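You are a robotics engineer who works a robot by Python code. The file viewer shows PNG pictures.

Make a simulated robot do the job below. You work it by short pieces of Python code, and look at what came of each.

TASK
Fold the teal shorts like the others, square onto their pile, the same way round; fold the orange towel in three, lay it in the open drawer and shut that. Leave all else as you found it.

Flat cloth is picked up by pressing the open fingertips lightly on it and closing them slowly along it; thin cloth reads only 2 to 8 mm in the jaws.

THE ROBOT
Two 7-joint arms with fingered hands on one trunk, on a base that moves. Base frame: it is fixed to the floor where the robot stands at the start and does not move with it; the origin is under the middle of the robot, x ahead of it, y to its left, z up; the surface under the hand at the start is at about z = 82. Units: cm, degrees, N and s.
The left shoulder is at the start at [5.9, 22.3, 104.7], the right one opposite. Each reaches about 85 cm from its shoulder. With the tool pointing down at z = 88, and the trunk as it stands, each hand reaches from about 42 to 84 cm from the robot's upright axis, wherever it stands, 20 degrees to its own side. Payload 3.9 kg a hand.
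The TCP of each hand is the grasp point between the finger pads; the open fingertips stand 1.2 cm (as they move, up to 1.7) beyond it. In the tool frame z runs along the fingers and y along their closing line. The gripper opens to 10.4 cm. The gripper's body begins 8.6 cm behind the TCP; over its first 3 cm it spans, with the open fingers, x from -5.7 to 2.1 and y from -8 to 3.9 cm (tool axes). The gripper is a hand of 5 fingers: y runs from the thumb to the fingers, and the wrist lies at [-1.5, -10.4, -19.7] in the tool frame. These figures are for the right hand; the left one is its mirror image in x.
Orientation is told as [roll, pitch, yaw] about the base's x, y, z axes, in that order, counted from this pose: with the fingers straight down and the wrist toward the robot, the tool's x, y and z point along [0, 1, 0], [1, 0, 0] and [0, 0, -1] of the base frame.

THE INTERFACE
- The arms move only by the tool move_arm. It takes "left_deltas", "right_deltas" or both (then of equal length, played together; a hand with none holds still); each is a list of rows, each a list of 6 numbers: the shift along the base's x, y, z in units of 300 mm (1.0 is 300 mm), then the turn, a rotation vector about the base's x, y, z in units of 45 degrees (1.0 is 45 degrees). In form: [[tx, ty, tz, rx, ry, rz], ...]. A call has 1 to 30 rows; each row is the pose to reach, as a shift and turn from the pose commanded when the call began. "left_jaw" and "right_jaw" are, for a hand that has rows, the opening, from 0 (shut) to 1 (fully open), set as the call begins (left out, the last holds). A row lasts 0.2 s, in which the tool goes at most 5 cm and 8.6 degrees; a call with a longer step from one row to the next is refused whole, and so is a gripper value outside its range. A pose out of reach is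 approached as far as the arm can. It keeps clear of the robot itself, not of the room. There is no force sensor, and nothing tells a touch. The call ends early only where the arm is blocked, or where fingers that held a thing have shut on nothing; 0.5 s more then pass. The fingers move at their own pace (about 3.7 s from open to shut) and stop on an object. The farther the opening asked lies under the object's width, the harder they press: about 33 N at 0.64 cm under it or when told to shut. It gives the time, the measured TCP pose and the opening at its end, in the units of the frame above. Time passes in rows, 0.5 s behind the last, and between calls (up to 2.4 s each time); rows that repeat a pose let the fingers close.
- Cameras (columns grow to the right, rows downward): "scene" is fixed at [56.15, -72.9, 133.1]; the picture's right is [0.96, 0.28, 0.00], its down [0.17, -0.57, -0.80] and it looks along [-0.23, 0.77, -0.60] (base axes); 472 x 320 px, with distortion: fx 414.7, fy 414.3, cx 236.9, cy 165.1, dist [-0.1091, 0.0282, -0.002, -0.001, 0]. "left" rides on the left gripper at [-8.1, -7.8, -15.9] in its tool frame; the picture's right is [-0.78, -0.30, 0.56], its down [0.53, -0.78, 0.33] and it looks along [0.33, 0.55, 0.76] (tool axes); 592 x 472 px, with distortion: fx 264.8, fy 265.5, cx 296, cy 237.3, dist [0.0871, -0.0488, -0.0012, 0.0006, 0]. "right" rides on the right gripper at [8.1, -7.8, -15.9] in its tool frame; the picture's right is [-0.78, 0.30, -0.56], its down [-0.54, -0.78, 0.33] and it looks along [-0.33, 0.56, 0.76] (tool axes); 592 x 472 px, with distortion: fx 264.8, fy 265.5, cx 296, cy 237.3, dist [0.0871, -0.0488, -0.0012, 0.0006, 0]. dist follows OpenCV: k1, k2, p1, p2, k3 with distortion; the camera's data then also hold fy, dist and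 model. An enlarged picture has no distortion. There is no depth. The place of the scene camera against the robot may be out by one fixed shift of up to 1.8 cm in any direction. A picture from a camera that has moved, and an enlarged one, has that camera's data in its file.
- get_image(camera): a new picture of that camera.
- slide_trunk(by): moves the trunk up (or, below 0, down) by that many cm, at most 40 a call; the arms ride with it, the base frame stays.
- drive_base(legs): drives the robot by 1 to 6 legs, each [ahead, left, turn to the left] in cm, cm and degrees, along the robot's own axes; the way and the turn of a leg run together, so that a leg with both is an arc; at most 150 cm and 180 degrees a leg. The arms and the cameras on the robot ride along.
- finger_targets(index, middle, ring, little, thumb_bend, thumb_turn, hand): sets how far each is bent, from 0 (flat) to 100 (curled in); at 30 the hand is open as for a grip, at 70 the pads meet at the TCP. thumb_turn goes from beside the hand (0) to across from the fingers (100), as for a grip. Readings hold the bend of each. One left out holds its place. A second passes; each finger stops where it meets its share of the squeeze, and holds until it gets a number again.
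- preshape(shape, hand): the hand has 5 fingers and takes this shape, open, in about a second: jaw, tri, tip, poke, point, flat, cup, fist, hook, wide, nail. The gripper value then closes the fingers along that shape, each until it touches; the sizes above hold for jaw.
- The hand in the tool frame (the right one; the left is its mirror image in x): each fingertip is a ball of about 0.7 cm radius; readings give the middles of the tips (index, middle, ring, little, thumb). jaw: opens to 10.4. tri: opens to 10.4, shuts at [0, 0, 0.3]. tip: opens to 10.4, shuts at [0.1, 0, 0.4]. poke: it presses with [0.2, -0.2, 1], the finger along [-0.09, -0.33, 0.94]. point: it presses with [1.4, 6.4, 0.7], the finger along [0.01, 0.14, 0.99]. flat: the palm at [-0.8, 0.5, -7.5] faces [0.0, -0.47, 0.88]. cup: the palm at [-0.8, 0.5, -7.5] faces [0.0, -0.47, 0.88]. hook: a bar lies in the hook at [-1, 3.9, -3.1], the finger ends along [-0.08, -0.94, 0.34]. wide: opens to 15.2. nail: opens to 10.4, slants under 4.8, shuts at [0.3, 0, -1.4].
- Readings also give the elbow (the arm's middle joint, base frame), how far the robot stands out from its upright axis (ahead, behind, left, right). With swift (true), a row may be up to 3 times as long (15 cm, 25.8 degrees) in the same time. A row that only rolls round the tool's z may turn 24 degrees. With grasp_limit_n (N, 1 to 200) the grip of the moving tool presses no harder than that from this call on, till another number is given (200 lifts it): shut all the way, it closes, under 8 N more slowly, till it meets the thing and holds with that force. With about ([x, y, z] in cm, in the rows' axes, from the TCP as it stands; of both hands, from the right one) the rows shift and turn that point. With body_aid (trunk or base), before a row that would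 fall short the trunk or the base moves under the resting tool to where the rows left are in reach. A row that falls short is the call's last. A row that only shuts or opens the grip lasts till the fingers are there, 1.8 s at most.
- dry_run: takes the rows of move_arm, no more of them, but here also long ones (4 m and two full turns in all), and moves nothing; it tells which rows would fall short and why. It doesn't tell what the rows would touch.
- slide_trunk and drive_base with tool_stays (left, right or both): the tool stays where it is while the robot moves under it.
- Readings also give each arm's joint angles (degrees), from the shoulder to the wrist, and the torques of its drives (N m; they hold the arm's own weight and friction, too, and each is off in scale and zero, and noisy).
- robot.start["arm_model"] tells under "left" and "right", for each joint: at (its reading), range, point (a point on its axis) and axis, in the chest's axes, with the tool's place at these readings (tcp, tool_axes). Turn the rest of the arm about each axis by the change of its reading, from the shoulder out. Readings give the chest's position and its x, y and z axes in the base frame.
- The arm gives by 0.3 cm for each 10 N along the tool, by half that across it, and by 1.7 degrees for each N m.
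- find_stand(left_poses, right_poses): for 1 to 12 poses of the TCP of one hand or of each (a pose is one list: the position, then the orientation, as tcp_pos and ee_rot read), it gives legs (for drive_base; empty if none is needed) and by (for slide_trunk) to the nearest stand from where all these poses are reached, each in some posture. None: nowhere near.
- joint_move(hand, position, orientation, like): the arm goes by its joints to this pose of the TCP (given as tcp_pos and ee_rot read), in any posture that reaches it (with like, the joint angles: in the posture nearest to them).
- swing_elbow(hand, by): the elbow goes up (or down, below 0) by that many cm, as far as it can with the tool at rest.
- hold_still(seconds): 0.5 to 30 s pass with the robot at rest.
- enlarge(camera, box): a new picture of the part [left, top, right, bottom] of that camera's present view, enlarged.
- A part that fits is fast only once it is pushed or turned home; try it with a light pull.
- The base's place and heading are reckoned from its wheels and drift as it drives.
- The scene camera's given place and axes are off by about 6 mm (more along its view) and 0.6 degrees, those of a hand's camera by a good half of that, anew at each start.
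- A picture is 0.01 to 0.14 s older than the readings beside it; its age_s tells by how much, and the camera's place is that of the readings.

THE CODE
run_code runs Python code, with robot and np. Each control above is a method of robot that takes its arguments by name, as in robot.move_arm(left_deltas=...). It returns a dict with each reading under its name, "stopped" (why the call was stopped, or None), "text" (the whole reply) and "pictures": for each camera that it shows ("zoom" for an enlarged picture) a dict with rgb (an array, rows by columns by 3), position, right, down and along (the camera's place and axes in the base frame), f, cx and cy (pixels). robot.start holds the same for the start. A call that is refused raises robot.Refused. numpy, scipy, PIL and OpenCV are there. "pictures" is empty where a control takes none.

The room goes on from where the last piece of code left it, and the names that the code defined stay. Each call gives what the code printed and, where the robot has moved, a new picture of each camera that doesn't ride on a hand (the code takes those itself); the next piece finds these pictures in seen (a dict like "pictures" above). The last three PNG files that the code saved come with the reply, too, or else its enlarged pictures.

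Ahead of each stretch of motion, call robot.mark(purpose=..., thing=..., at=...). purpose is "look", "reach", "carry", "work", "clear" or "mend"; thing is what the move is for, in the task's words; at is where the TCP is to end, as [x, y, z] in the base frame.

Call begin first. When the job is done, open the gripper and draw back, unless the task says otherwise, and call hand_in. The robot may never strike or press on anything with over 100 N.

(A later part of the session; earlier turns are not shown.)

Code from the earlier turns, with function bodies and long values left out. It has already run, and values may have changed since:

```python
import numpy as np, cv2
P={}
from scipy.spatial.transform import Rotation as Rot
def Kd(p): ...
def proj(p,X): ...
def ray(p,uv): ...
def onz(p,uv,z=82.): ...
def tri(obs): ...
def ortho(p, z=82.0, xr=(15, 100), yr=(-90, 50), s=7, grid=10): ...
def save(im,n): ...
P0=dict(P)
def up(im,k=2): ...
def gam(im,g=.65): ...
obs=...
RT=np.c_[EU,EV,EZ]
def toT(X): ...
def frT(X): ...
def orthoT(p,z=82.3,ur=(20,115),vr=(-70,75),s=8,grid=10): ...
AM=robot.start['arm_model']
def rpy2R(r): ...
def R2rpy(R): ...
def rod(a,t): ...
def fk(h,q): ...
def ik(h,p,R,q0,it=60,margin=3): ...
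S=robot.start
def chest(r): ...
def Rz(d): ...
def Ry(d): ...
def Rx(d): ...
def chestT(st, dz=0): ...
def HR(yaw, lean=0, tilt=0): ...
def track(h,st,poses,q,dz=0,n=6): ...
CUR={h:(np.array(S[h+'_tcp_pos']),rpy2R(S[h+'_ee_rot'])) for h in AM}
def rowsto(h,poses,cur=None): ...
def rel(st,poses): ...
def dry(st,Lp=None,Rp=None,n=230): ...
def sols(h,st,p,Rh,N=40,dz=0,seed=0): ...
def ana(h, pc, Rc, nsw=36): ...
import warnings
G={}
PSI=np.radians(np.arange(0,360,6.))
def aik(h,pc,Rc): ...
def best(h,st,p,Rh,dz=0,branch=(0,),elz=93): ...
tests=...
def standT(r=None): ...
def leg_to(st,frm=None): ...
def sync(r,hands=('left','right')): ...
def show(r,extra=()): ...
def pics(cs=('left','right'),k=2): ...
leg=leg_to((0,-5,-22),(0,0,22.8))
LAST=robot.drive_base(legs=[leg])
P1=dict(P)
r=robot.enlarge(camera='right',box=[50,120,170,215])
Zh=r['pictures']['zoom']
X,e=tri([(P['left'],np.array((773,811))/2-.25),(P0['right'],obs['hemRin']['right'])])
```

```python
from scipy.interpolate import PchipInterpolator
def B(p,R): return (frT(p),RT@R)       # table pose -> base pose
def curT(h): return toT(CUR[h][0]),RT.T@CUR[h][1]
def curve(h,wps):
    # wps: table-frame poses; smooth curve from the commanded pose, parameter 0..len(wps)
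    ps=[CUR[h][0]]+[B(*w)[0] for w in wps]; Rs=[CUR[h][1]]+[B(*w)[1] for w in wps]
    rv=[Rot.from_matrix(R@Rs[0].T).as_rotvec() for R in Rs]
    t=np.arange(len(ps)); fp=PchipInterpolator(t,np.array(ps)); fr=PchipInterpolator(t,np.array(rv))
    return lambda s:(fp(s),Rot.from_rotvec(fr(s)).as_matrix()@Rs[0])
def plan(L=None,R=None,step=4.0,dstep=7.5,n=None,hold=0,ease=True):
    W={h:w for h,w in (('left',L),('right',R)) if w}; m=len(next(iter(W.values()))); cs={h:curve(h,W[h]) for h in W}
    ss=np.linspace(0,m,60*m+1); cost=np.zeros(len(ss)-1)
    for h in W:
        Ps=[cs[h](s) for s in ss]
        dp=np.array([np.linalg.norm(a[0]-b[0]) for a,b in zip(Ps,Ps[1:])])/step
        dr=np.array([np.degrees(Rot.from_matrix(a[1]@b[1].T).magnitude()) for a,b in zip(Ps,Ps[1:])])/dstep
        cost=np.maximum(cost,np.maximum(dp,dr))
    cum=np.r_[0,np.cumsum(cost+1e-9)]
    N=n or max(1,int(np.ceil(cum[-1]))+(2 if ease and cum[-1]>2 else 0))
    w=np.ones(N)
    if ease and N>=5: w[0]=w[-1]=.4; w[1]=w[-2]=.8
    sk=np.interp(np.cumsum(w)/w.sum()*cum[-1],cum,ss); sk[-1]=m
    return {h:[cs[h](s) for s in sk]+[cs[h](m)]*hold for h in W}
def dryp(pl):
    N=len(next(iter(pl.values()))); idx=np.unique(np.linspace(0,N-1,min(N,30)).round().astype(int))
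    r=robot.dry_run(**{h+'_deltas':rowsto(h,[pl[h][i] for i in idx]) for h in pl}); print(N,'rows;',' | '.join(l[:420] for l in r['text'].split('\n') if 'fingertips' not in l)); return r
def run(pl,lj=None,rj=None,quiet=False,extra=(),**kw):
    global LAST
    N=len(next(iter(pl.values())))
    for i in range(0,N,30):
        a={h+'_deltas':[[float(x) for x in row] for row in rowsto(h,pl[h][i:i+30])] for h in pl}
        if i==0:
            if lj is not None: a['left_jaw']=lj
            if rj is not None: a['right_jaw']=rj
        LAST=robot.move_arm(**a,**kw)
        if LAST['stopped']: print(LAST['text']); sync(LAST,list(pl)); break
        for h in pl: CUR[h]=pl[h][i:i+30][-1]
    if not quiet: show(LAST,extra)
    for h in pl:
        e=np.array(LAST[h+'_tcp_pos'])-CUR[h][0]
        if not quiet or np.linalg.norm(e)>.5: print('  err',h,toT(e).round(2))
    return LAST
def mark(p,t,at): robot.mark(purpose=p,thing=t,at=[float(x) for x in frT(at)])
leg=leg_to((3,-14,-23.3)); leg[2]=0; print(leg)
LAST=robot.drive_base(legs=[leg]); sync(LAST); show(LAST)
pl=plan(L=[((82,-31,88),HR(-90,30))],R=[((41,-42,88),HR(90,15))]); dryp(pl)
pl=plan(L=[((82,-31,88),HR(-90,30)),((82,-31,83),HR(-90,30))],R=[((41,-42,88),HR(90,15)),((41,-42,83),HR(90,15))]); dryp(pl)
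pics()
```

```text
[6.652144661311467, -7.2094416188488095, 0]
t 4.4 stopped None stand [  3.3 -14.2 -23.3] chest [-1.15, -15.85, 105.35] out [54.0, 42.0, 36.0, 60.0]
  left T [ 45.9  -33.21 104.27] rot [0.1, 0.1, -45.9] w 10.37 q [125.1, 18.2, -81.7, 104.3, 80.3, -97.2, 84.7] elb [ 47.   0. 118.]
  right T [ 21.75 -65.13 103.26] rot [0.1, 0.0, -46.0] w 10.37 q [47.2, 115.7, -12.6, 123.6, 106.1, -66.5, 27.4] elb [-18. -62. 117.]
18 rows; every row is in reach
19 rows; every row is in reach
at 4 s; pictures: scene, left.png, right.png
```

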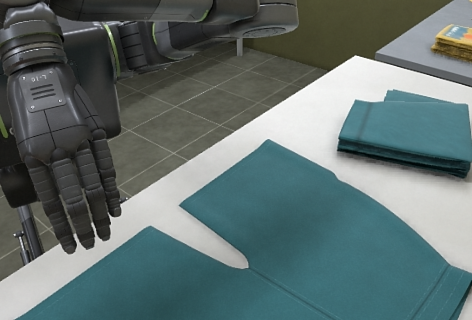

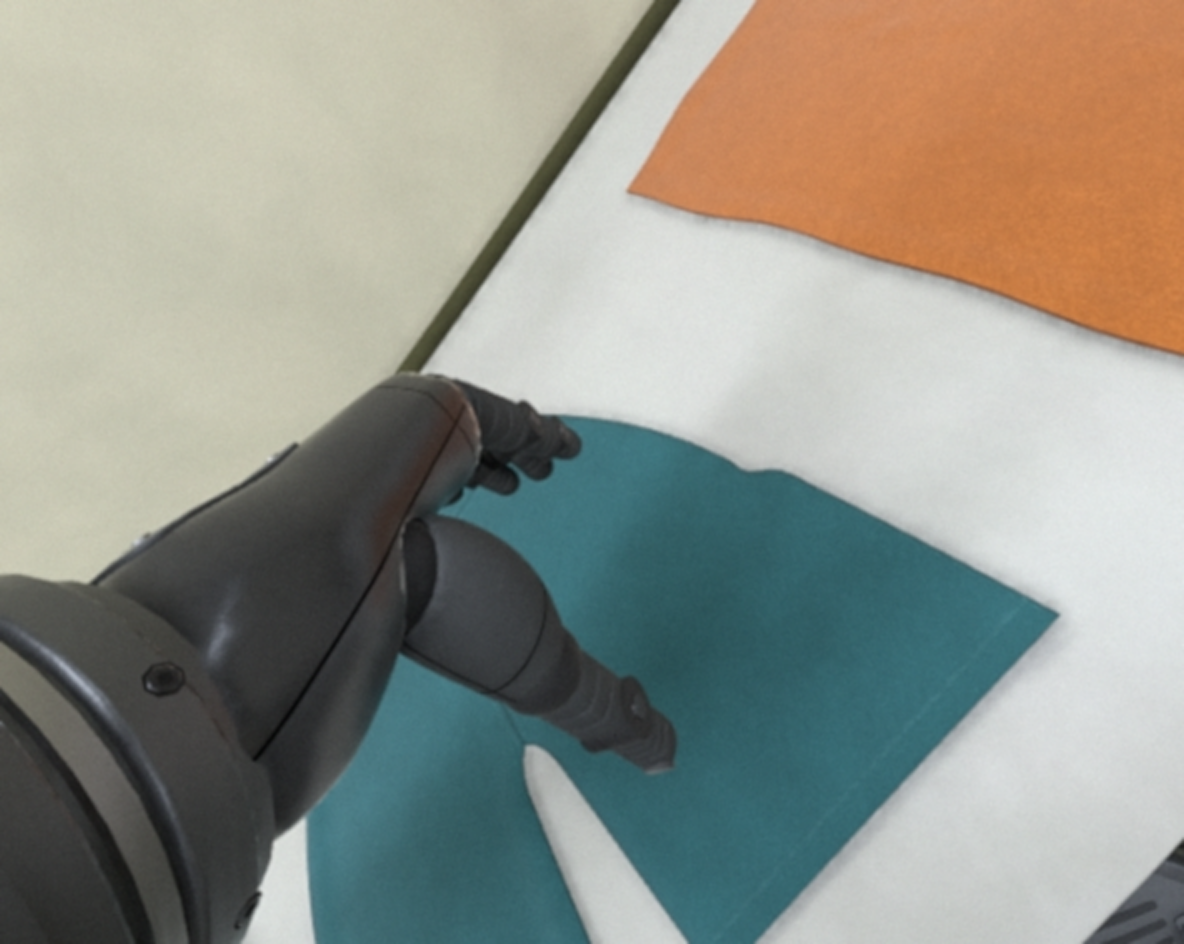

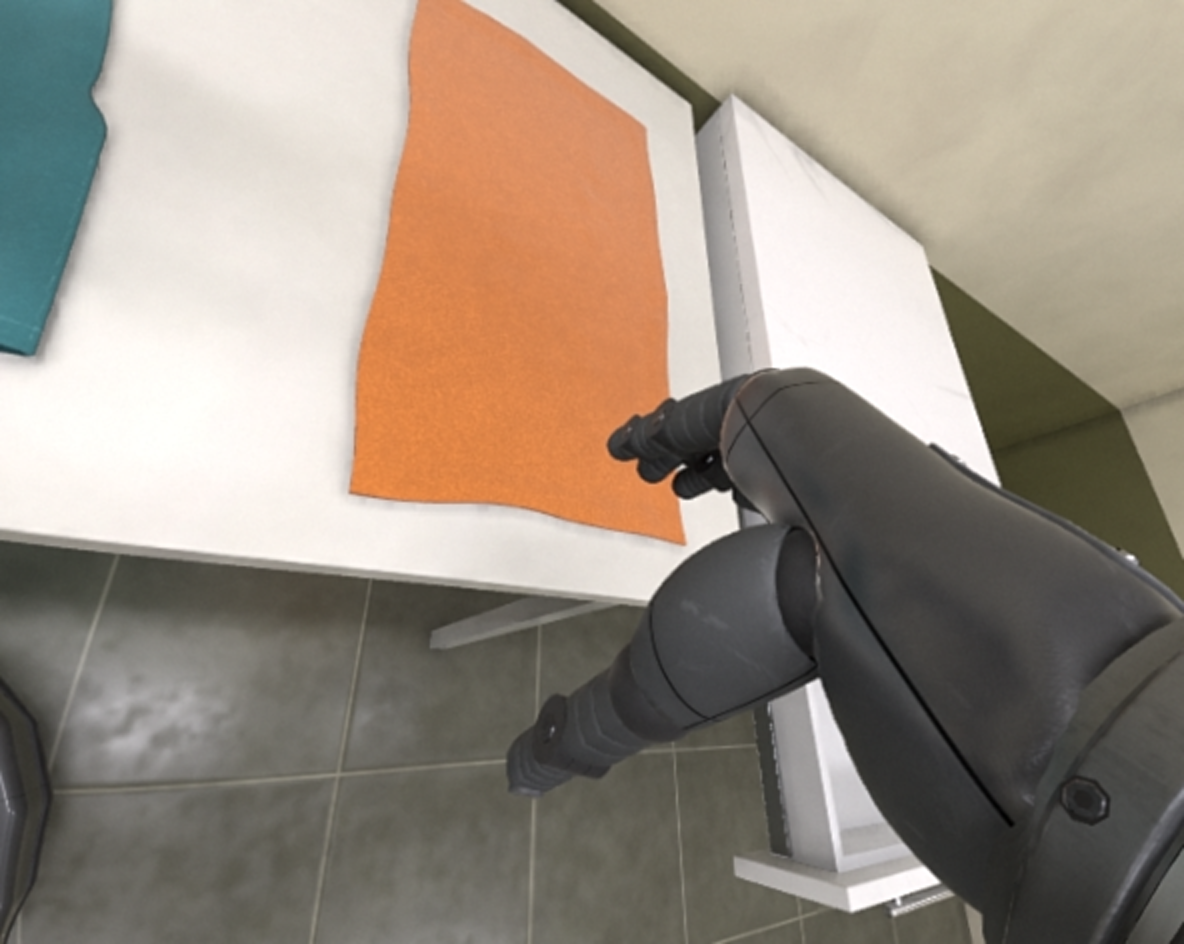

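```python
P2=dict(P)
mark('reach','teal shorts',(81.5,-30.6,83))
pl=plan(L=[((81.5,-30.6,87),HR(-90,30))],R=[((38.8,-41.2,87),HR(90,15))])
run(pl,lj=.44,rj=.44,extra=('fingertips','bend','joint torques'))
pics()
```

```text
t 9.1 stopped None stand [  3.3 -14.1 -23.3] chest [-0.89, -15.92, 105.32] out [84.0, 42.0, 38.0, 53.0]
  left T [ 81.49 -30.49  87.07] rot [29.9, -0.1, -112.6] w 4.6 q [97.2, 19.9, -81.2, 42.4, 93.2, -48.1, -58.7] elb [ 50.   0. 104.]
      fingertips [[-0.61, 3.05, 0.4], [1.11, 3.02, 0.4], [2.76, 3.03, 0.04], [4.37, 3.3, -1.22], [0.01, -3.06, 0.29]]
      bend [52.0, 52.0, 52.0, 52.0, 52.0, 100.0]
      joint torques [19.9, 0.29, 5.48, 1.44, 0.08, 0.59, -0.02]
  right T [ 38.85 -41.11  87.11] rot [-14.9, -0.2, 67.3] w 4.6 q [-48.9, 133.2, 54.0, 113.3, 139.3, -43.0, -80.3] elb [ 10. -66. 116.]
      fingertips [[0.65, 3.0, 0.46], [-1.12, 2.97, 0.42], [-2.72, 3.05, -0.04], [-4.33, 3.27, -1.22], [0.01, -3.02, 0.28]]
      bend [52.0, 53.0, 52.0, 52.0, 52.0, 100.0]
      joint torques [13.69, 3.81, 6.16, -1.54, 0.53, 0.32, 0.04]
  err left [-0.01  0.11  0.07]
  err right [0.05 0.09 0.11]
at 9 s; pictures: scene, left.png, right.png
```

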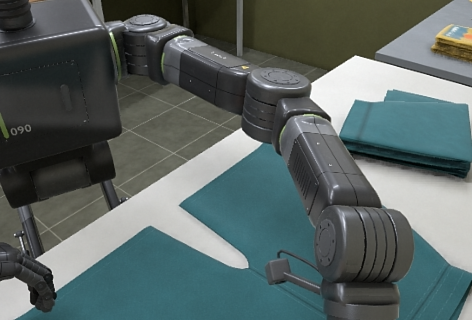

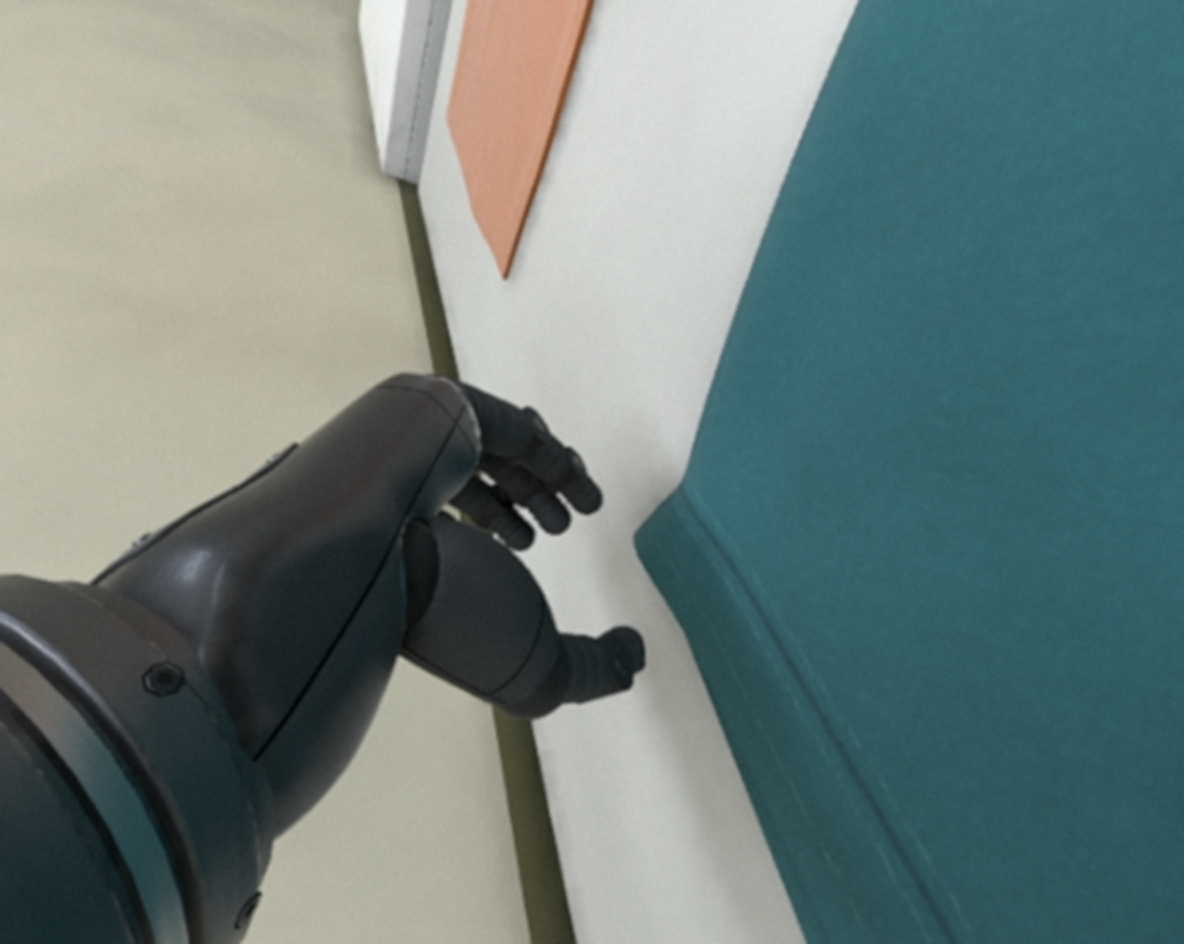

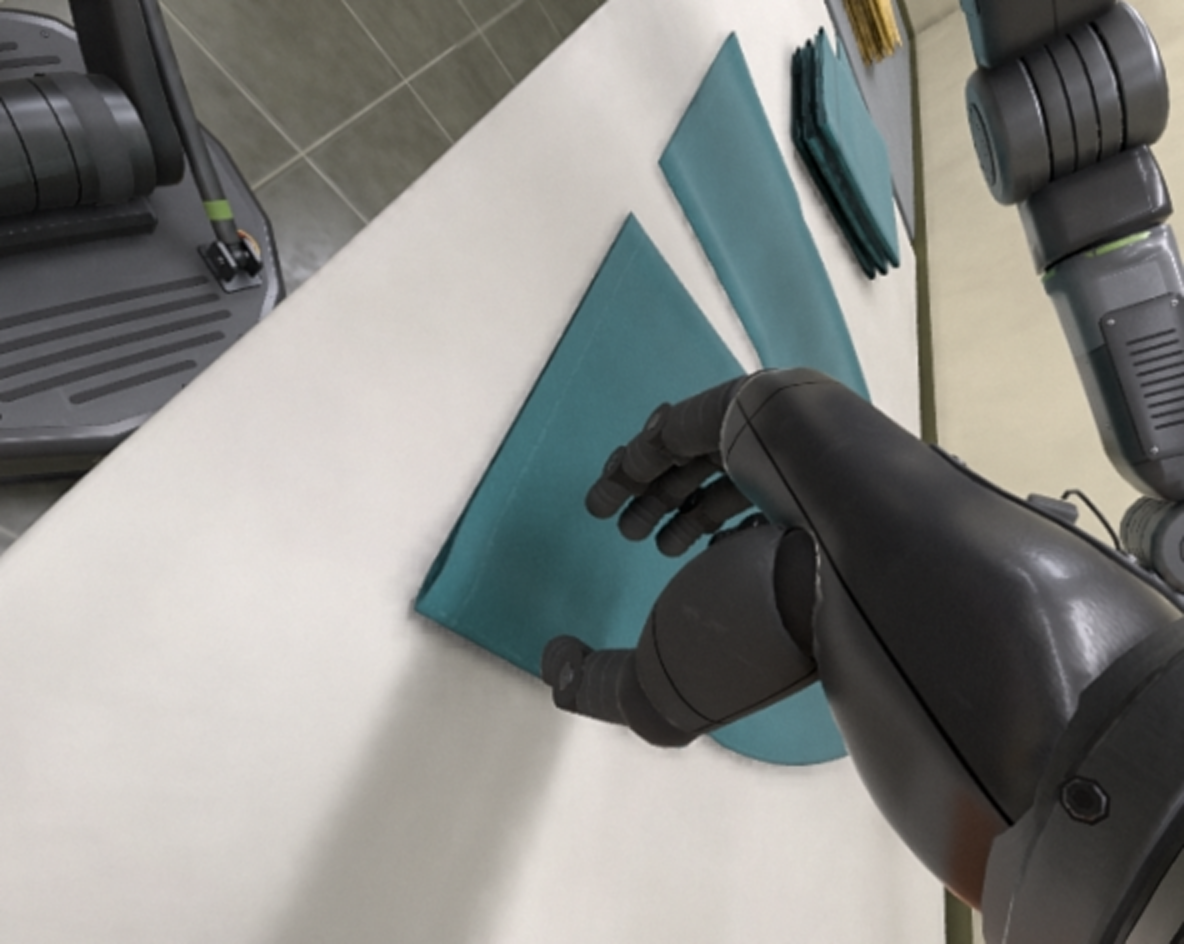

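```python
P3=dict(P)
print('waistR',toT(tri([(P3['left'],np.array((636,540))/2-.25),(P1['left'],np.array((536,321))/2-.25)])[0]).round(2), 'wb',toT(tri([(P3['left'],np.array((685,486))/2-.25),(P1['left'],np.array((555,333))/2-.25)])[0]).round(2))
for z in (82,82.5,83): print(z,toT(onz(P3['left'],np.array([(636,540),(685,486)])/2-.25,z)).round(1).tolist(), toT(onz(P3['right'],np.array([(415,607),(631,212),(540,678)])/2-.25,z)).round(1).tolist())
for a,b in [((P2['left'],(1059,614)),'L2'),((P1['right'],(253,356)),'R1'),((P2['right'],(33,355)),'R2')]:
    X,e=tri([(P3['right'],np.array((415,607))/2-.25),(a[0],np.array(a[1])/2-.25)]); print('hem',b,toT(X).round(2),e)
pl=plan(R=[((39,-33,95),HR(90,15)),((39,-24,100),HR(90,15)),((39,-6,90),HR(90,15,-10))]); dryp(pl)
st=standT(); q0=np.array(LAST['right_joint angles']); c,R=chestT(st)
o,d=aik('right',R.T@(np.array([38.8,-41.2,93])-c),R.T@HR(90,15)); o=o[(o[:,11]==0)&(o[:,7]>10)]
for s in o[::2]:
    path=np.array([c+R@fk('right',q0+(s[:7]-q0)*t)[0] for t in np.linspace(0,1,11)])
    print(s[:8].round(),(c+R@s[8:11]).round(),'mid',path[5].round(),'minz',path[:,2].min().round(1))
```

```text
waistR [ 83.56 -33.21  83.32] wb [ 79.59 -33.19  83.2 ]
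82 [[85.1, -34.2, 82.0], [80.5, -34.0, 82.0]] [[36.0, -43.7, 82.0], [36.8, -14.1, 82.0], [42.8, -43.5, 82.0]]
82.5 [[84.5, -33.8, 82.5], [80.1, -33.6, 82.5]] [[35.7, -43.8, 82.5], [36.5, -15.0, 82.5], [42.4, -43.7, 82.5]]
83 [[83.8, -33.4, 83.0], [79.6, -33.2, 83.0]] [[35.5, -44.0, 83.0], [36.3, -15.9, 83.0], [42.0, -43.8, 83.0]]
hem L2 [ 36.1  -43.76  81.96] [0.12, 0.12]
hem R1 [ 34.92 -44.3   84.12] [0.01, 0.01]
hem R2 [ 38.2  -42.48  77.53] [0.08, 0.08]
13 rows; right hand would fall short: row 6, 7, 8, 9, 10, 11, 12, 13 (row 6: joint 2 at its end (1 is at the shoulder); short by 1.3 cm and 0.0 degrees; another posture of the arm reaches the last pose; with body_aid the robot looks for a place from which the rows are in reach)
[ 144.   43. -133.  111.  153.  -47.  -86.   11.] [  9. -64. 121.] mid [ 34. -57.  91.] minz 87.4
[ 133.   49. -118.  111.  139.  -52.  -75.   25.] [  9. -66. 116.] mid [ 32. -60.  91.] minz 87.4
[119.  52. -99. 111. 128. -60. -67.  33.] [  9. -68. 112.] mid [ 31. -61.  91.] minz 87.4
[103.  52. -80. 111. 119. -68. -60.  33.] [ 10. -68. 106.] mid [ 30. -62.  91.] minz 87.4
[ 89.  49. -62. 111. 112. -78. -56.  33.] [ 12. -67. 101.] mid [ 29. -62.  91.] minz 87.4
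[ 78.  43. -47. 111. 105. -87. -53.  28.] [ 13. -66.  97.] mid [ 28. -62.  90.] minz 87.4
[ 70.  36. -34. 111.  99. -97. -50.  18.] [ 15. -63.  93.] mid [ 27. -62.  90.] minz 87.4
at 9 s; pictures: scene
```

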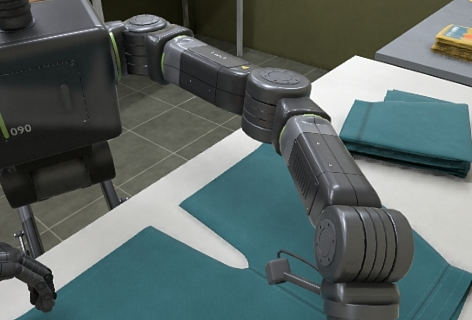

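```python
mark('reach','teal shorts',(38.8,-41,83))
run(plan(R=[((38.8,-41.2,91),HR(90,15))],n=1),quiet=True)
p,R=B((38.8,-41.0,91),HR(90,15))
try:
    LAST=robot.joint_move(hand='right',position=[float(x) for x in p],orientation=[float(x) for x in R2rpy(R)],like=[125,51,-107,111,132,-57,-70])
    CUR['right']=(p,R); show(LAST)
except robot.Refused as e: print('refused',e)
pl=plan(L=[((81.5,-30.6,83),HR(-90,30)),((81.5,-27,90),HR(-90,30)),((81.5,-24,94),HR(-90,30))],R=[((38.8,-41,83),HR(90,15)),((39,-33,95),HR(90,15)),((39,-24,100),HR(90,15))]); dryp(pl)
```

```text
t 15.4 stopped None stand [  3.3 -14.1 -23.3] chest [-0.89, -15.93, 105.29] out [84.0, 42.0, 38.0, 54.0]
  left T [ 81.47 -30.5   87.12] rot [29.9, 0.0, -112.6] w 4.6 q [97.4, 19.9, -81.3, 42.6, 93.2, -48.2, -58.5] elb [ 50.   0. 104.]
  right T [ 38.83 -41.    90.94] rot [-15.0, -0.3, 67.4] w 4.6 q [118.7, 51.7, -102.5, 112.7, 127.5, -56.3, -67.4] elb [  9. -68. 111.]
11 rows; every row is in reach
at 15 s; pictures: scene
```

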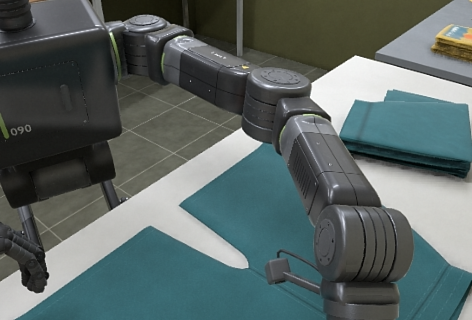

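```python
def tips(h,r=None):
    r=r or LAST; p=np.array(r[h+'_tcp_pos']); R=rpy2R(r[h+'_ee_rot']); return toT(p+np.array(r[h+'_fingertips'])@R.T)
RLa=HR(-90,28,-2); RRa=HR(90,8,4)
pl=plan(L=[((80.7,-30.6,83.2),RLa)],R=[((38.8,-40.9,83.1),RRa)],step=2.0)
run(pl,extra=('fingertips','bend','joint torques'))
for h in AM: print(h,tips(h).round(2).tolist())
pics()
```

```text
t 17.1 stopped None stand [  3.3 -14.1 -23.3] chest [-0.98, -15.84, 105.43] out [83.0, 42.0, 39.0, 53.0]
  left T [ 80.61 -30.47  83.36] rot [28.2, -2.1, -112.6] w 4.6 q [92.7, 21.2, -79.9, 44.3, 93.6, -45.0, -58.9] elb [ 50.   1. 101.]
      fingertips [[-0.61, 3.05, 0.4], [1.11, 3.02, 0.4], [2.76, 3.03, 0.04], [4.37, 3.3, -1.22], [0.09, -3.06, 0.34]]
      bend [52.0, 52.0, 52.0, 52.0, 52.0, 100.0]
      joint torques [17.9, -0.21, 5.63, 1.06, 0.27, 0.39, -0.05]
  right T [ 38.81 -40.87  83.39] rot [-8.2, -3.7, 67.1] w 4.63 q [108.4, 49.2, -105.3, 107.4, 128.5, -54.2, -73.0] elb [ 11. -68. 108.]
      fingertips [[0.65, 3.0, 0.46], [-1.12, 2.97, 0.42], [-2.72, 3.05, -0.04], [-4.33, 3.27, -1.22], [0.01, -3.02, 0.28]]
      bend [52.0, 53.0, 52.0, 52.0, 51.0, 100.0]
      joint torques [12.48, -0.51, 4.59, -0.36, 0.15, 0.21, 0.01]
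  err left [-0.09  0.13  0.16]
  err right [0.01 0.03 0.29]
left [[80.27, -33.54, 82.83], [81.79, -33.48, 83.64], [83.07, -33.45, 84.74], [83.89, -33.65, 86.62], [80.85, -27.42, 82.99]]
right [[38.24, -37.84, 83.04], [39.99, -37.89, 83.33], [41.5, -37.86, 84.01], [42.93, -37.74, 85.42], [38.83, -43.87, 82.92]]
at 17 s; pictures: scene, left.png, right.png
```

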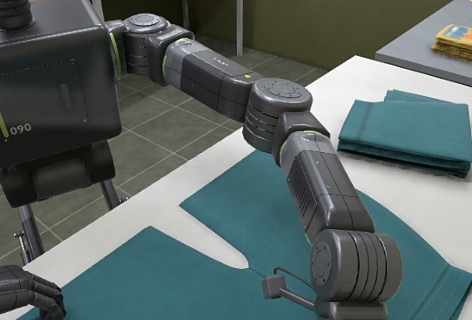

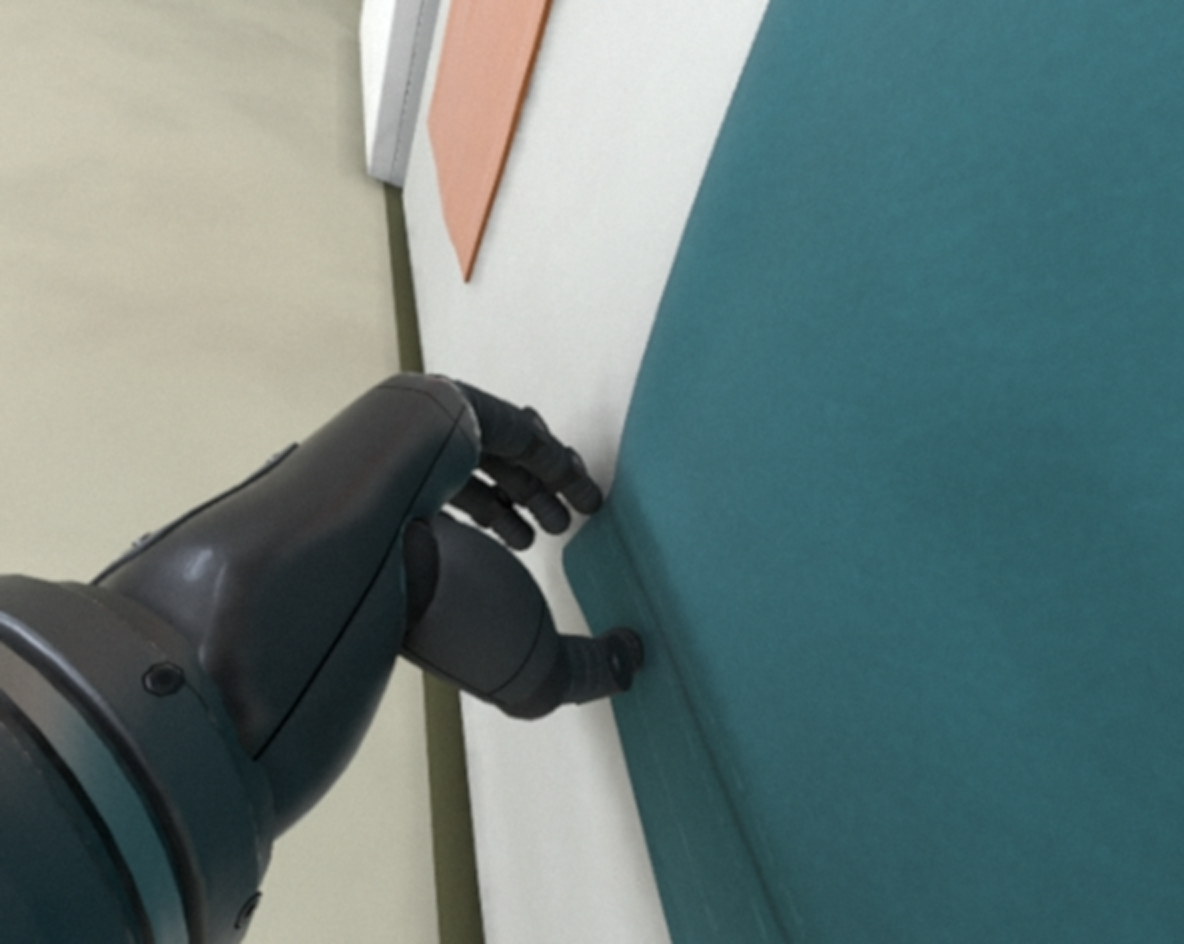

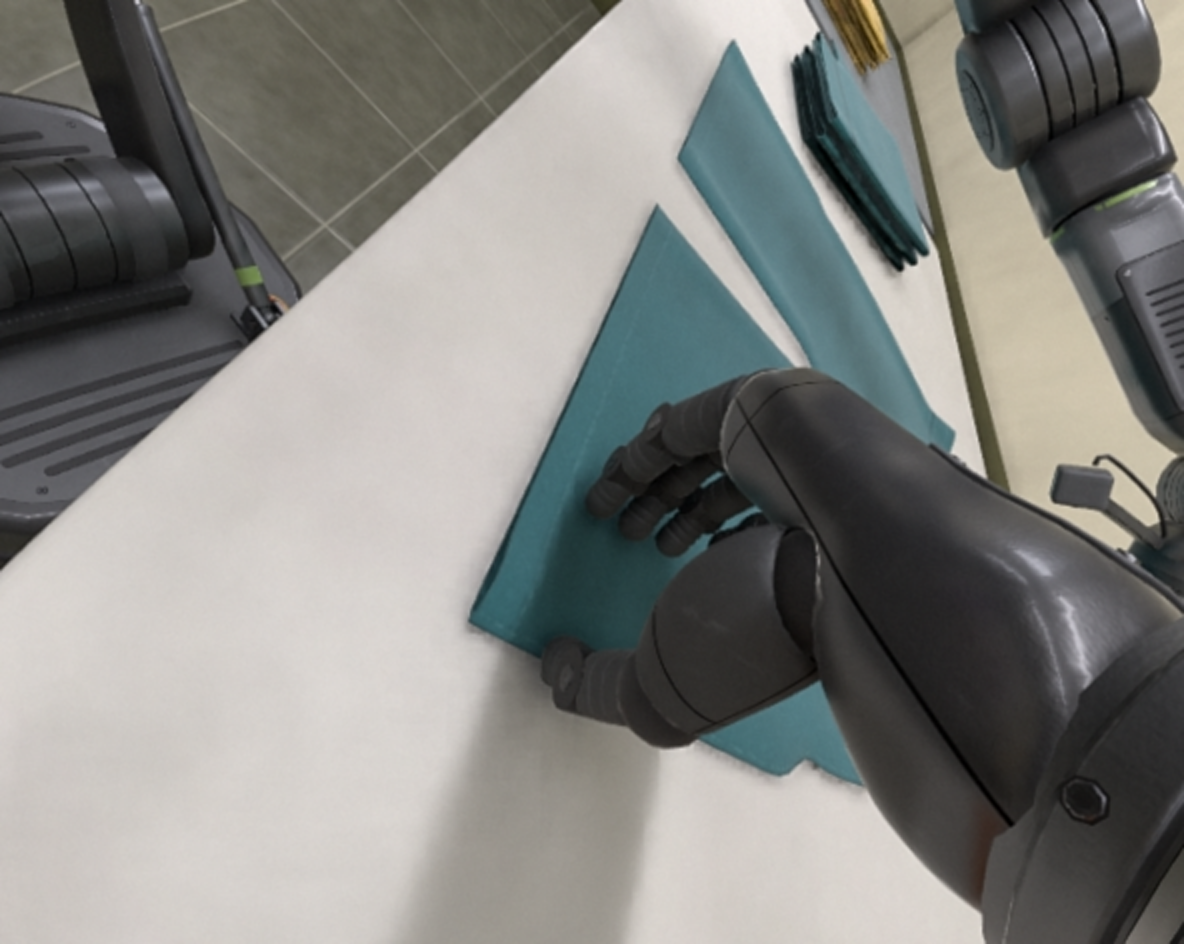

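```python
mark('work','teal shorts',(80.7,-30.6,83))
pl=plan(L=[((80.7,-30.6,82.95),RLa)],R=[((38.8,-40.9,83.05),HR(90,8,2))],n=2,hold=8)
run(pl,lj=0,rj=0,extra=('fingertips','bend','joint torques'))
pics()
```

```text
t 19.6 stopped None stand [  3.3 -14.2 -23.3] chest [-1.1, -15.77, 105.42] out [82.0, 42.0, 39.0, 53.0]
  left T [ 80.5  -30.55  83.51] rot [28.2, -2.3, -112.6] w 0.0 q [92.7, 21.1, -79.7, 44.3, 93.7, -45.0, -58.9] elb [ 50.   1. 101.]
      fingertips [[-0.7, 0.39, 0.5], [0.9, 0.54, 0.57], [2.72, 0.02, 0.12], [4.28, 0.21, -1.37], [0.15, -1.06, 0.35]]
      bend [69.0, 70.0, 72.0, 72.0, 69.0, 100.0]
      joint torques [14.91, 0.65, 3.88, 0.72, -0.17, 0.32, -0.17]
  right T [ 38.8  -40.92  83.36] rot [-8.1, -2.1, 67.3] w 0.05 q [109.1, 48.4, -105.7, 107.4, 127.2, -54.6, -71.7] elb [ 12. -67. 108.]
      fingertips [[0.64, 1.91, 0.44], [-1.17, 0.5, 0.42], [-2.72, 0.04, 0.04], [-4.26, 0.17, -1.22], [-0.12, -0.81, 0.48]]
      bend [61.0, 70.0, 72.0, 72.0, 70.0, 100.0]
      joint torques [11.55, -0.82, 4.18, 0.31, 0.36, -0.08, 0.05]
  err left [-0.2   0.05  0.56]
  err right [-0.   -0.02  0.31]
at 20 s; pictures: scene, left.png, right.png
```

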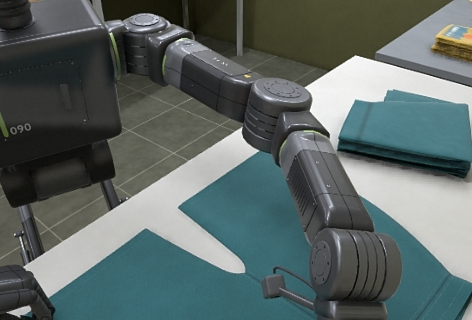

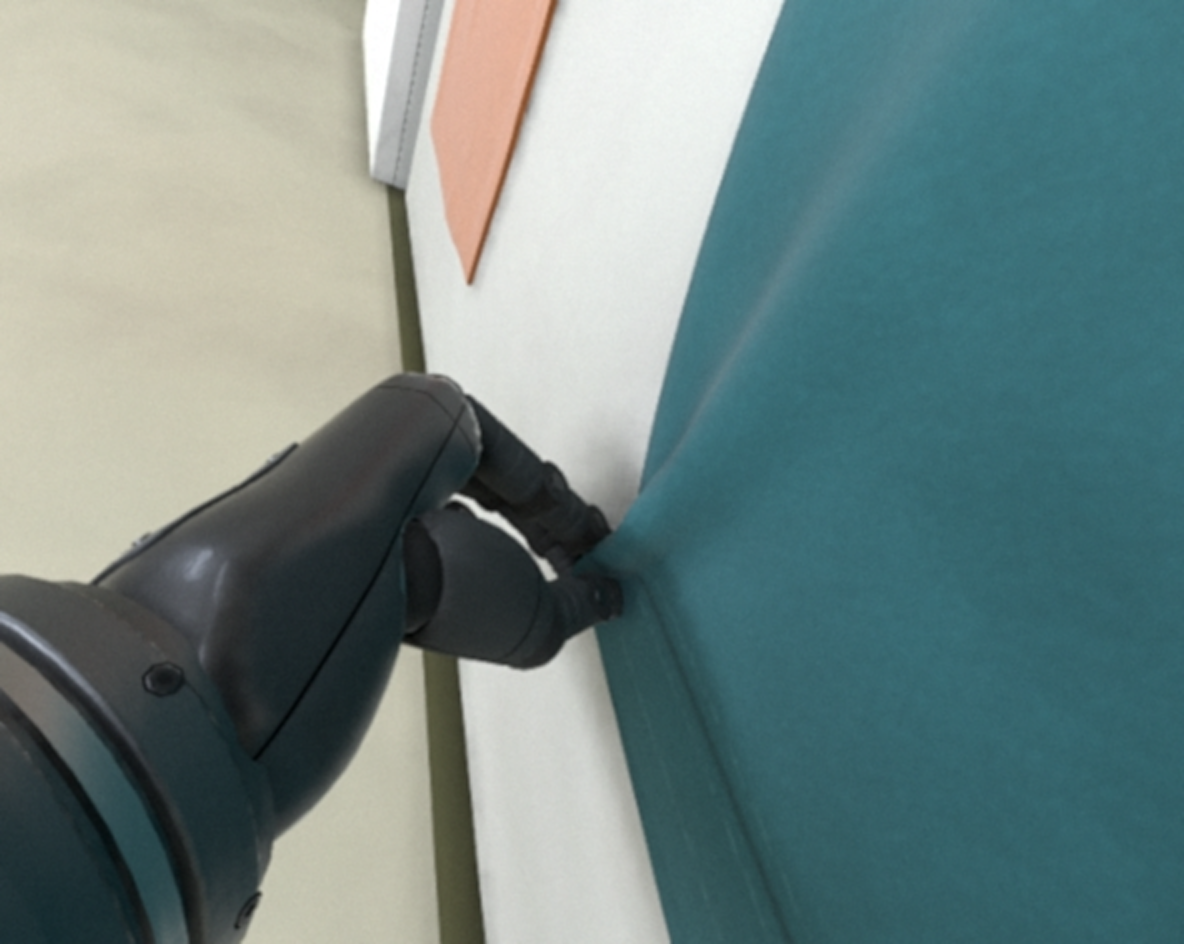

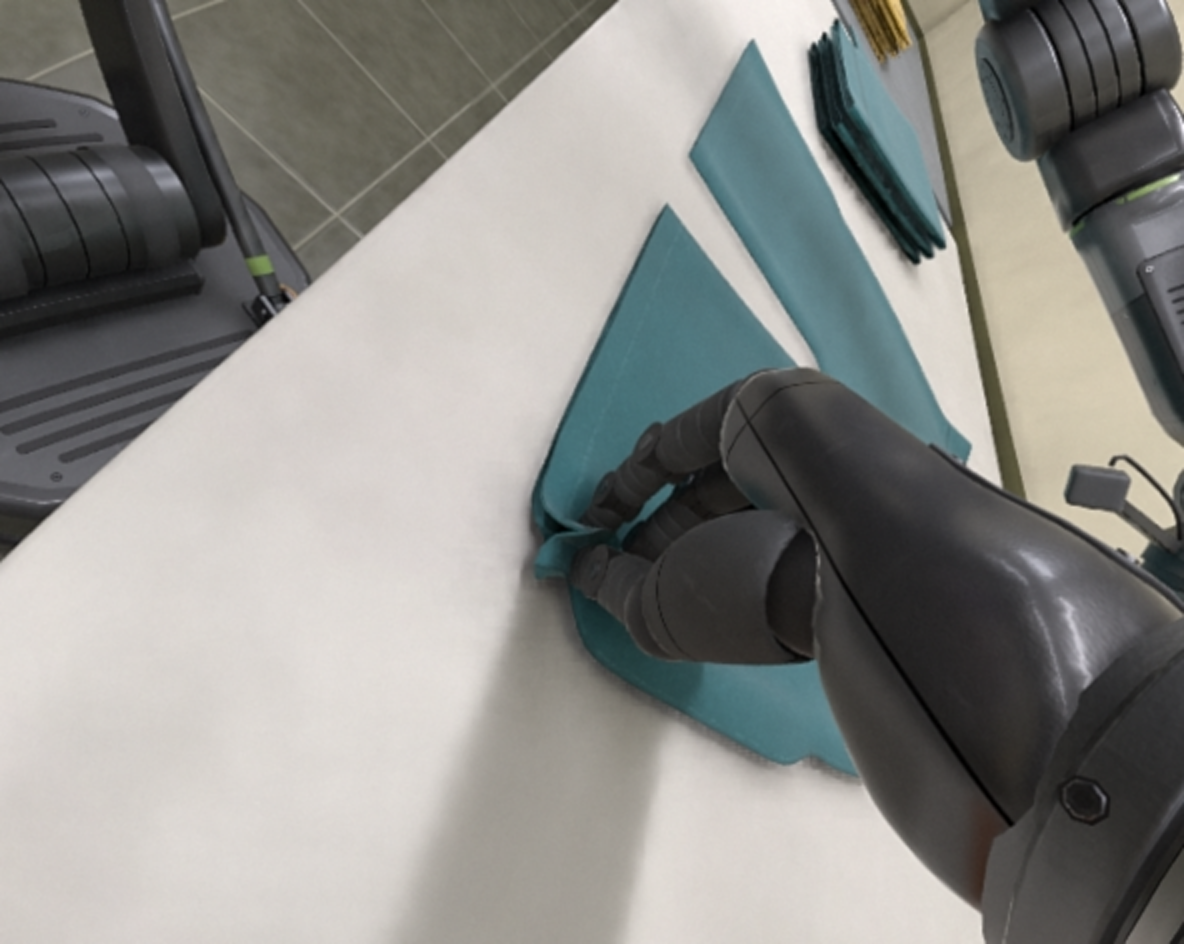

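```python
mark('work','teal shorts',(80.7,-24.5,93))
pl=plan(L=[((80.7,-29,87),RLa),((80.5,-24.5,93),HR(-90,28,-4))],R=[((38.8,-38,88.5),HR(90,10,0)),((39.2,-27,98),HR(90,15,-4))],step=2.0)
run(pl,extra=('bend',))
pics()
```

```text
t 24.1 stopped None stand [  3.3 -14.1 -23.3] chest [-0.84, -15.85, 105.35] out [79.0, 42.0, 45.0, 44.0]
  left T [ 80.49 -24.43  93.06] rot [28.1, -4.0, -112.6] w 0.0 q [100.7, 32.5, -78.7, 55.9, 96.6, -52.9, -55.7] elb [ 50.   7. 106.]
      bend [68.0, 70.0, 72.0, 72.0, 70.0, 100.0]
  right T [ 39.2  -26.97  97.99] rot [-14.8, 3.8, 67.3] w 0.0 q [130.9, 30.1, -99.4, 113.6, 126.4, -50.9, -42.0] elb [ 17. -60. 120.]
      bend [63.0, 71.0, 71.0, 71.0, 70.0, 100.0]
  err left [-0.01  0.07  0.06]
  err right [ 0.    0.03 -0.01]
at 24 s; pictures: scene, left.png, right.png
```

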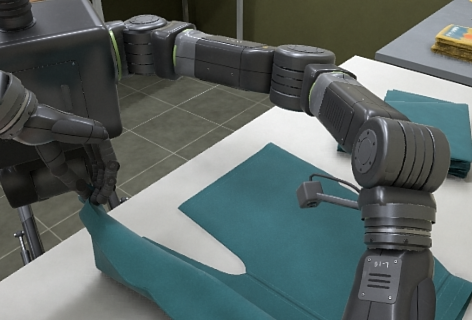

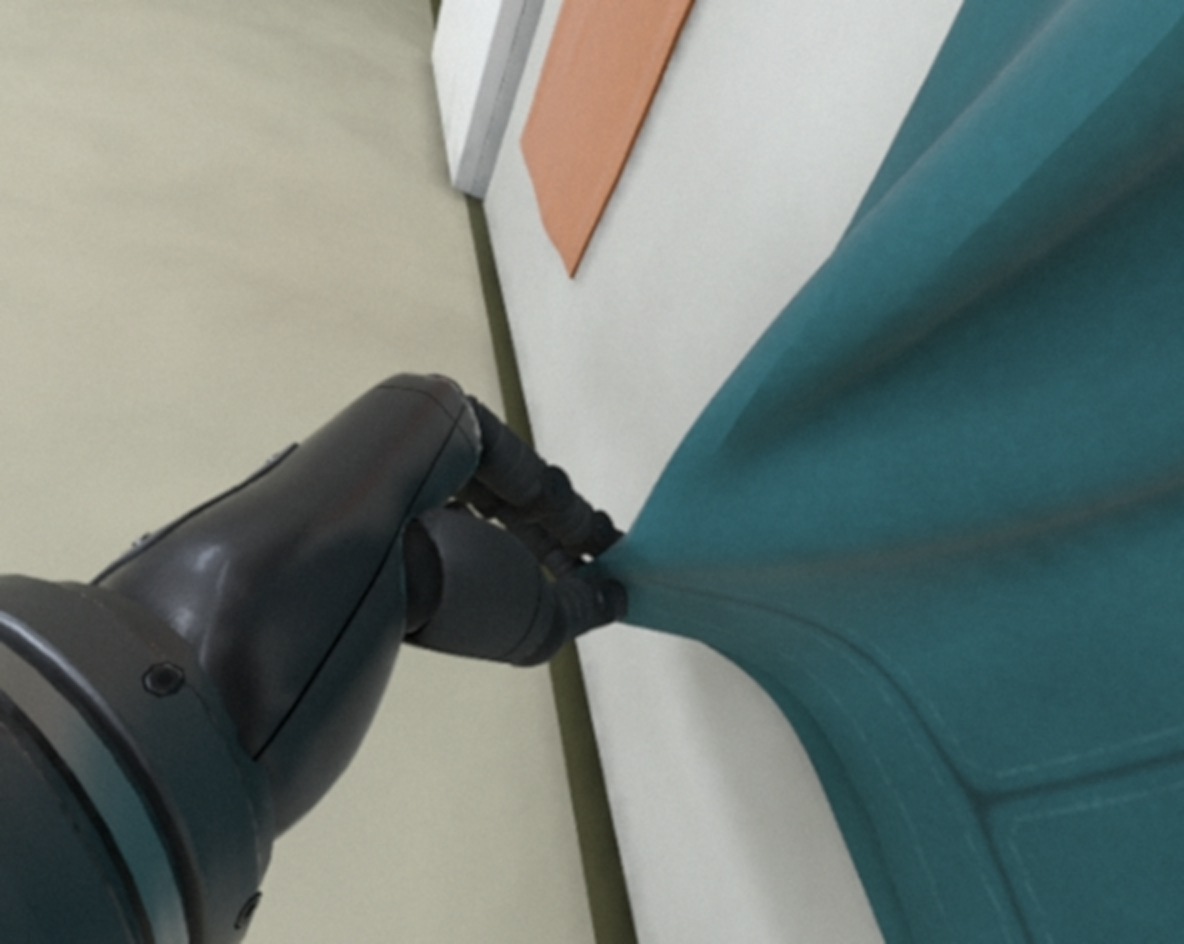

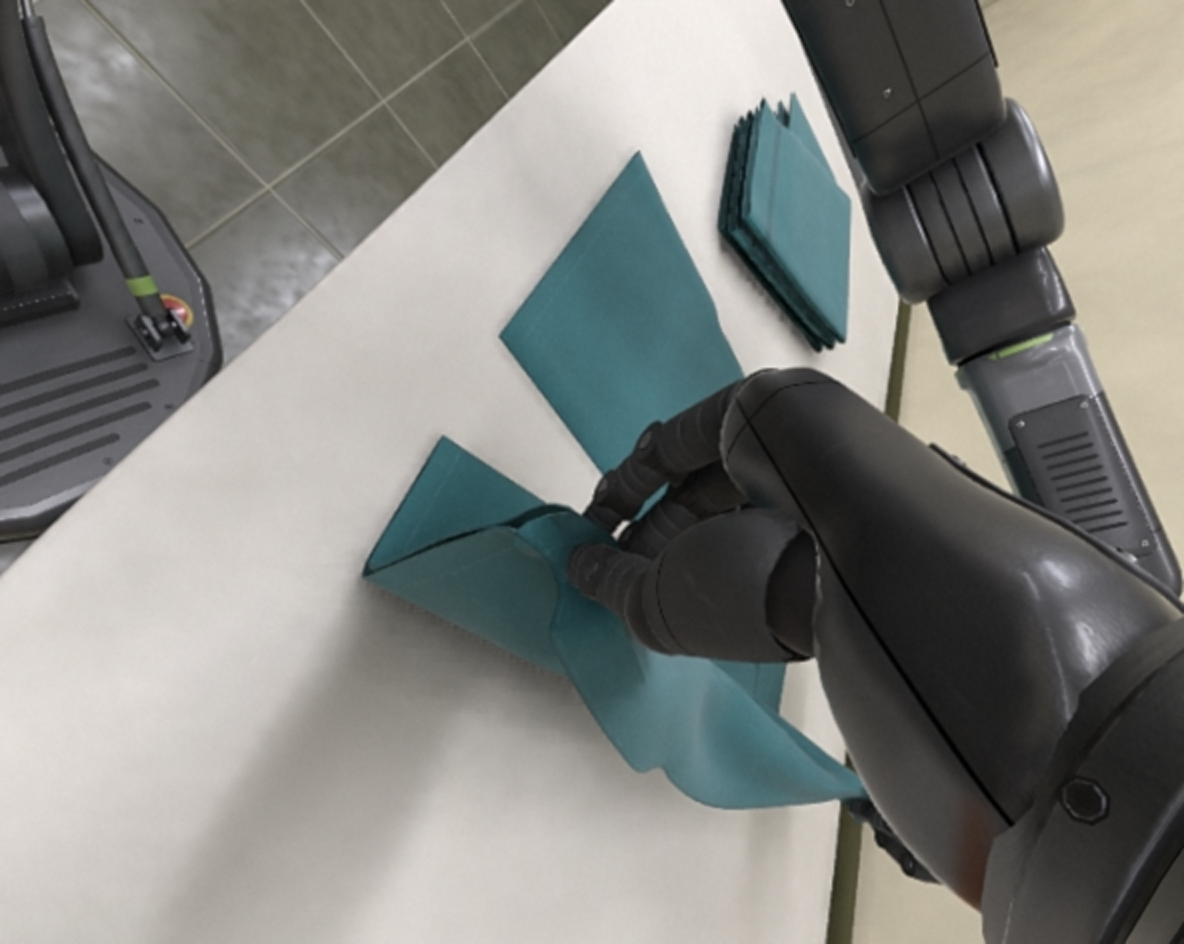

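```python
P4=dict(P)
print('junction',toT(onz(P['left'],np.array([(983,800)])/2-.25,82.6)).round(1))
print('right cam',toT(onz(P['right'],np.array([(639,151),(499,336),(443,435),(714,303)])/2-.25,82.5)).round(1).tolist())
sc=seen['scene']; print('scene',toT(onz(sc,[(270.5,141.5),(177.5,207.5),(246,273)],82.5)).round(1).tolist(),'start',toT(onz(P0['scene'],[(268.3,138.8),(179.5,205),(248.8,267.8)],82.5)).round(1).tolist())
Lap=((80.5,-11,98),HR(-90,28,-8)); Rap=((39.5,-10,108),HR(90,18,-8))
Le=((80.5,4,84.5),HR(-90,28,-20)); Re=((39,16,84.5),HR(90,18,-15))
print('now',[best(h,standT(),*w)[:2] for h,w in(('left',Lap),('right',Rap))])
for st in [(3.3,5,-23.3),(3.3,8,-23.3),(3.3,11,-23.3),(4,8,-20),(4,5,-17),(4,11,-26)]:
    print(st,[tuple(np.round(best(h,st,*w)[:2],1).tolist()) for h,w in(('left',Lap),('right',Rap),('left',Le),('right',Re))])
pl=plan(L=[Lap],R=[Rap]); dryp(pl)
```

```text
junction [[ 78.4 -15.4  82.6]]
right cam [[38.8, 20.3, 82.5], [36.9, -9.1, 82.5], [37.4, -18.1, 82.5], [55.6, 17.4, 82.5]]
scene [[37.2, 18.9, 82.5], [36.7, -9.4, 82.5], [55.5, -13.2, 82.5]] start [[36.2, 19.4, 82.5], [36.5, -8.7, 82.5], [55.2, -12.2, 82.5]]
now [(np.float64(54.43119882522105), np.float64(55.88865476867437)), (np.float64(24.625901939046305), np.float64(46.32457884369429))]
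(3.3, 5, -23.3) [(42.8, 59.8), (40.2, 42.2), (61.6, 55.4), (6.3, 44.7)]
(3.3, 8, -23.3) [(35.6, 60.9), (38.4, 42.3), (61.4, 55.7), (11.5, 42.8)]
(3.3, 11, -23.3) [(25.0, 62.2), (36.4, 42.6), (59.8, 56.1), (16.8, 41.1)]
(4, 8, -20) [(30.6, 61.6), (36.7, 40.6), (59.6, 56.2), (14.6, 41.3)]
(4, 5, -17) [(30.5, 61.6), (34.2, 39.6), (56.5, 56.9), (12.2, 42.4)]
(4, 11, -26) [(38.4, 60.5), (35.8, 42.9), (65.7, 54.5), (14.3, 41.3)]
7 rows; every row is in reach
at 24 s; pictures: scene
```

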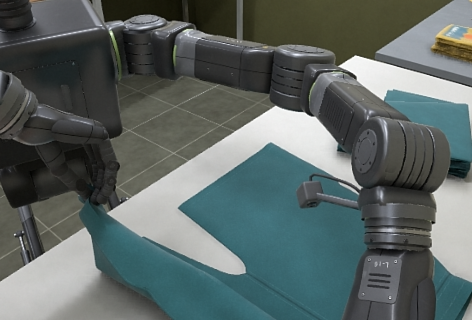

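```python
Lap=((80.5,-12.5,98),HR(-90,28,-8)); Rap=((39.8,-10.5,109),HR(90,18,-8))
mark('work','teal shorts',Lap[0])
run(plan(L=[((80.5,-19,97),HR(-90,28,-6)),Lap],R=[((39.5,-19,105.5),HR(90,17,-6)),Rap],step=2.5),quiet=True)
leg=leg_to((3.5,8,-23.3)); leg[2]=0
LAST=robot.drive_base(legs=[leg],tool_stays='both'); show(LAST); sync(LAST)
pics()
```

```text
t 33.0 stopped None stand [  3.3   8.  -23.4] chest [7.78, 4.21, 105.34] out [83.0, 42.0, 36.0, 45.0]
  left T [ 80.5  -12.69  98.09] rot [28.1, -7.9, -112.5] w 0.0 q [105.4, 15.1, -76.7, 36.6, 97.9, -53.2, -57.1] elb [ 50.  19. 108.]
  right T [ 39.79 -10.85 108.99] rot [-17.9, 7.9, 67.1] w 0.0 q [137.7, 34.0, -91.2, 101.9, 133.8, -70.1, -49.2] elb [ 14. -39. 122.]
at 34 s; pictures: scene, left.png, right.png
```

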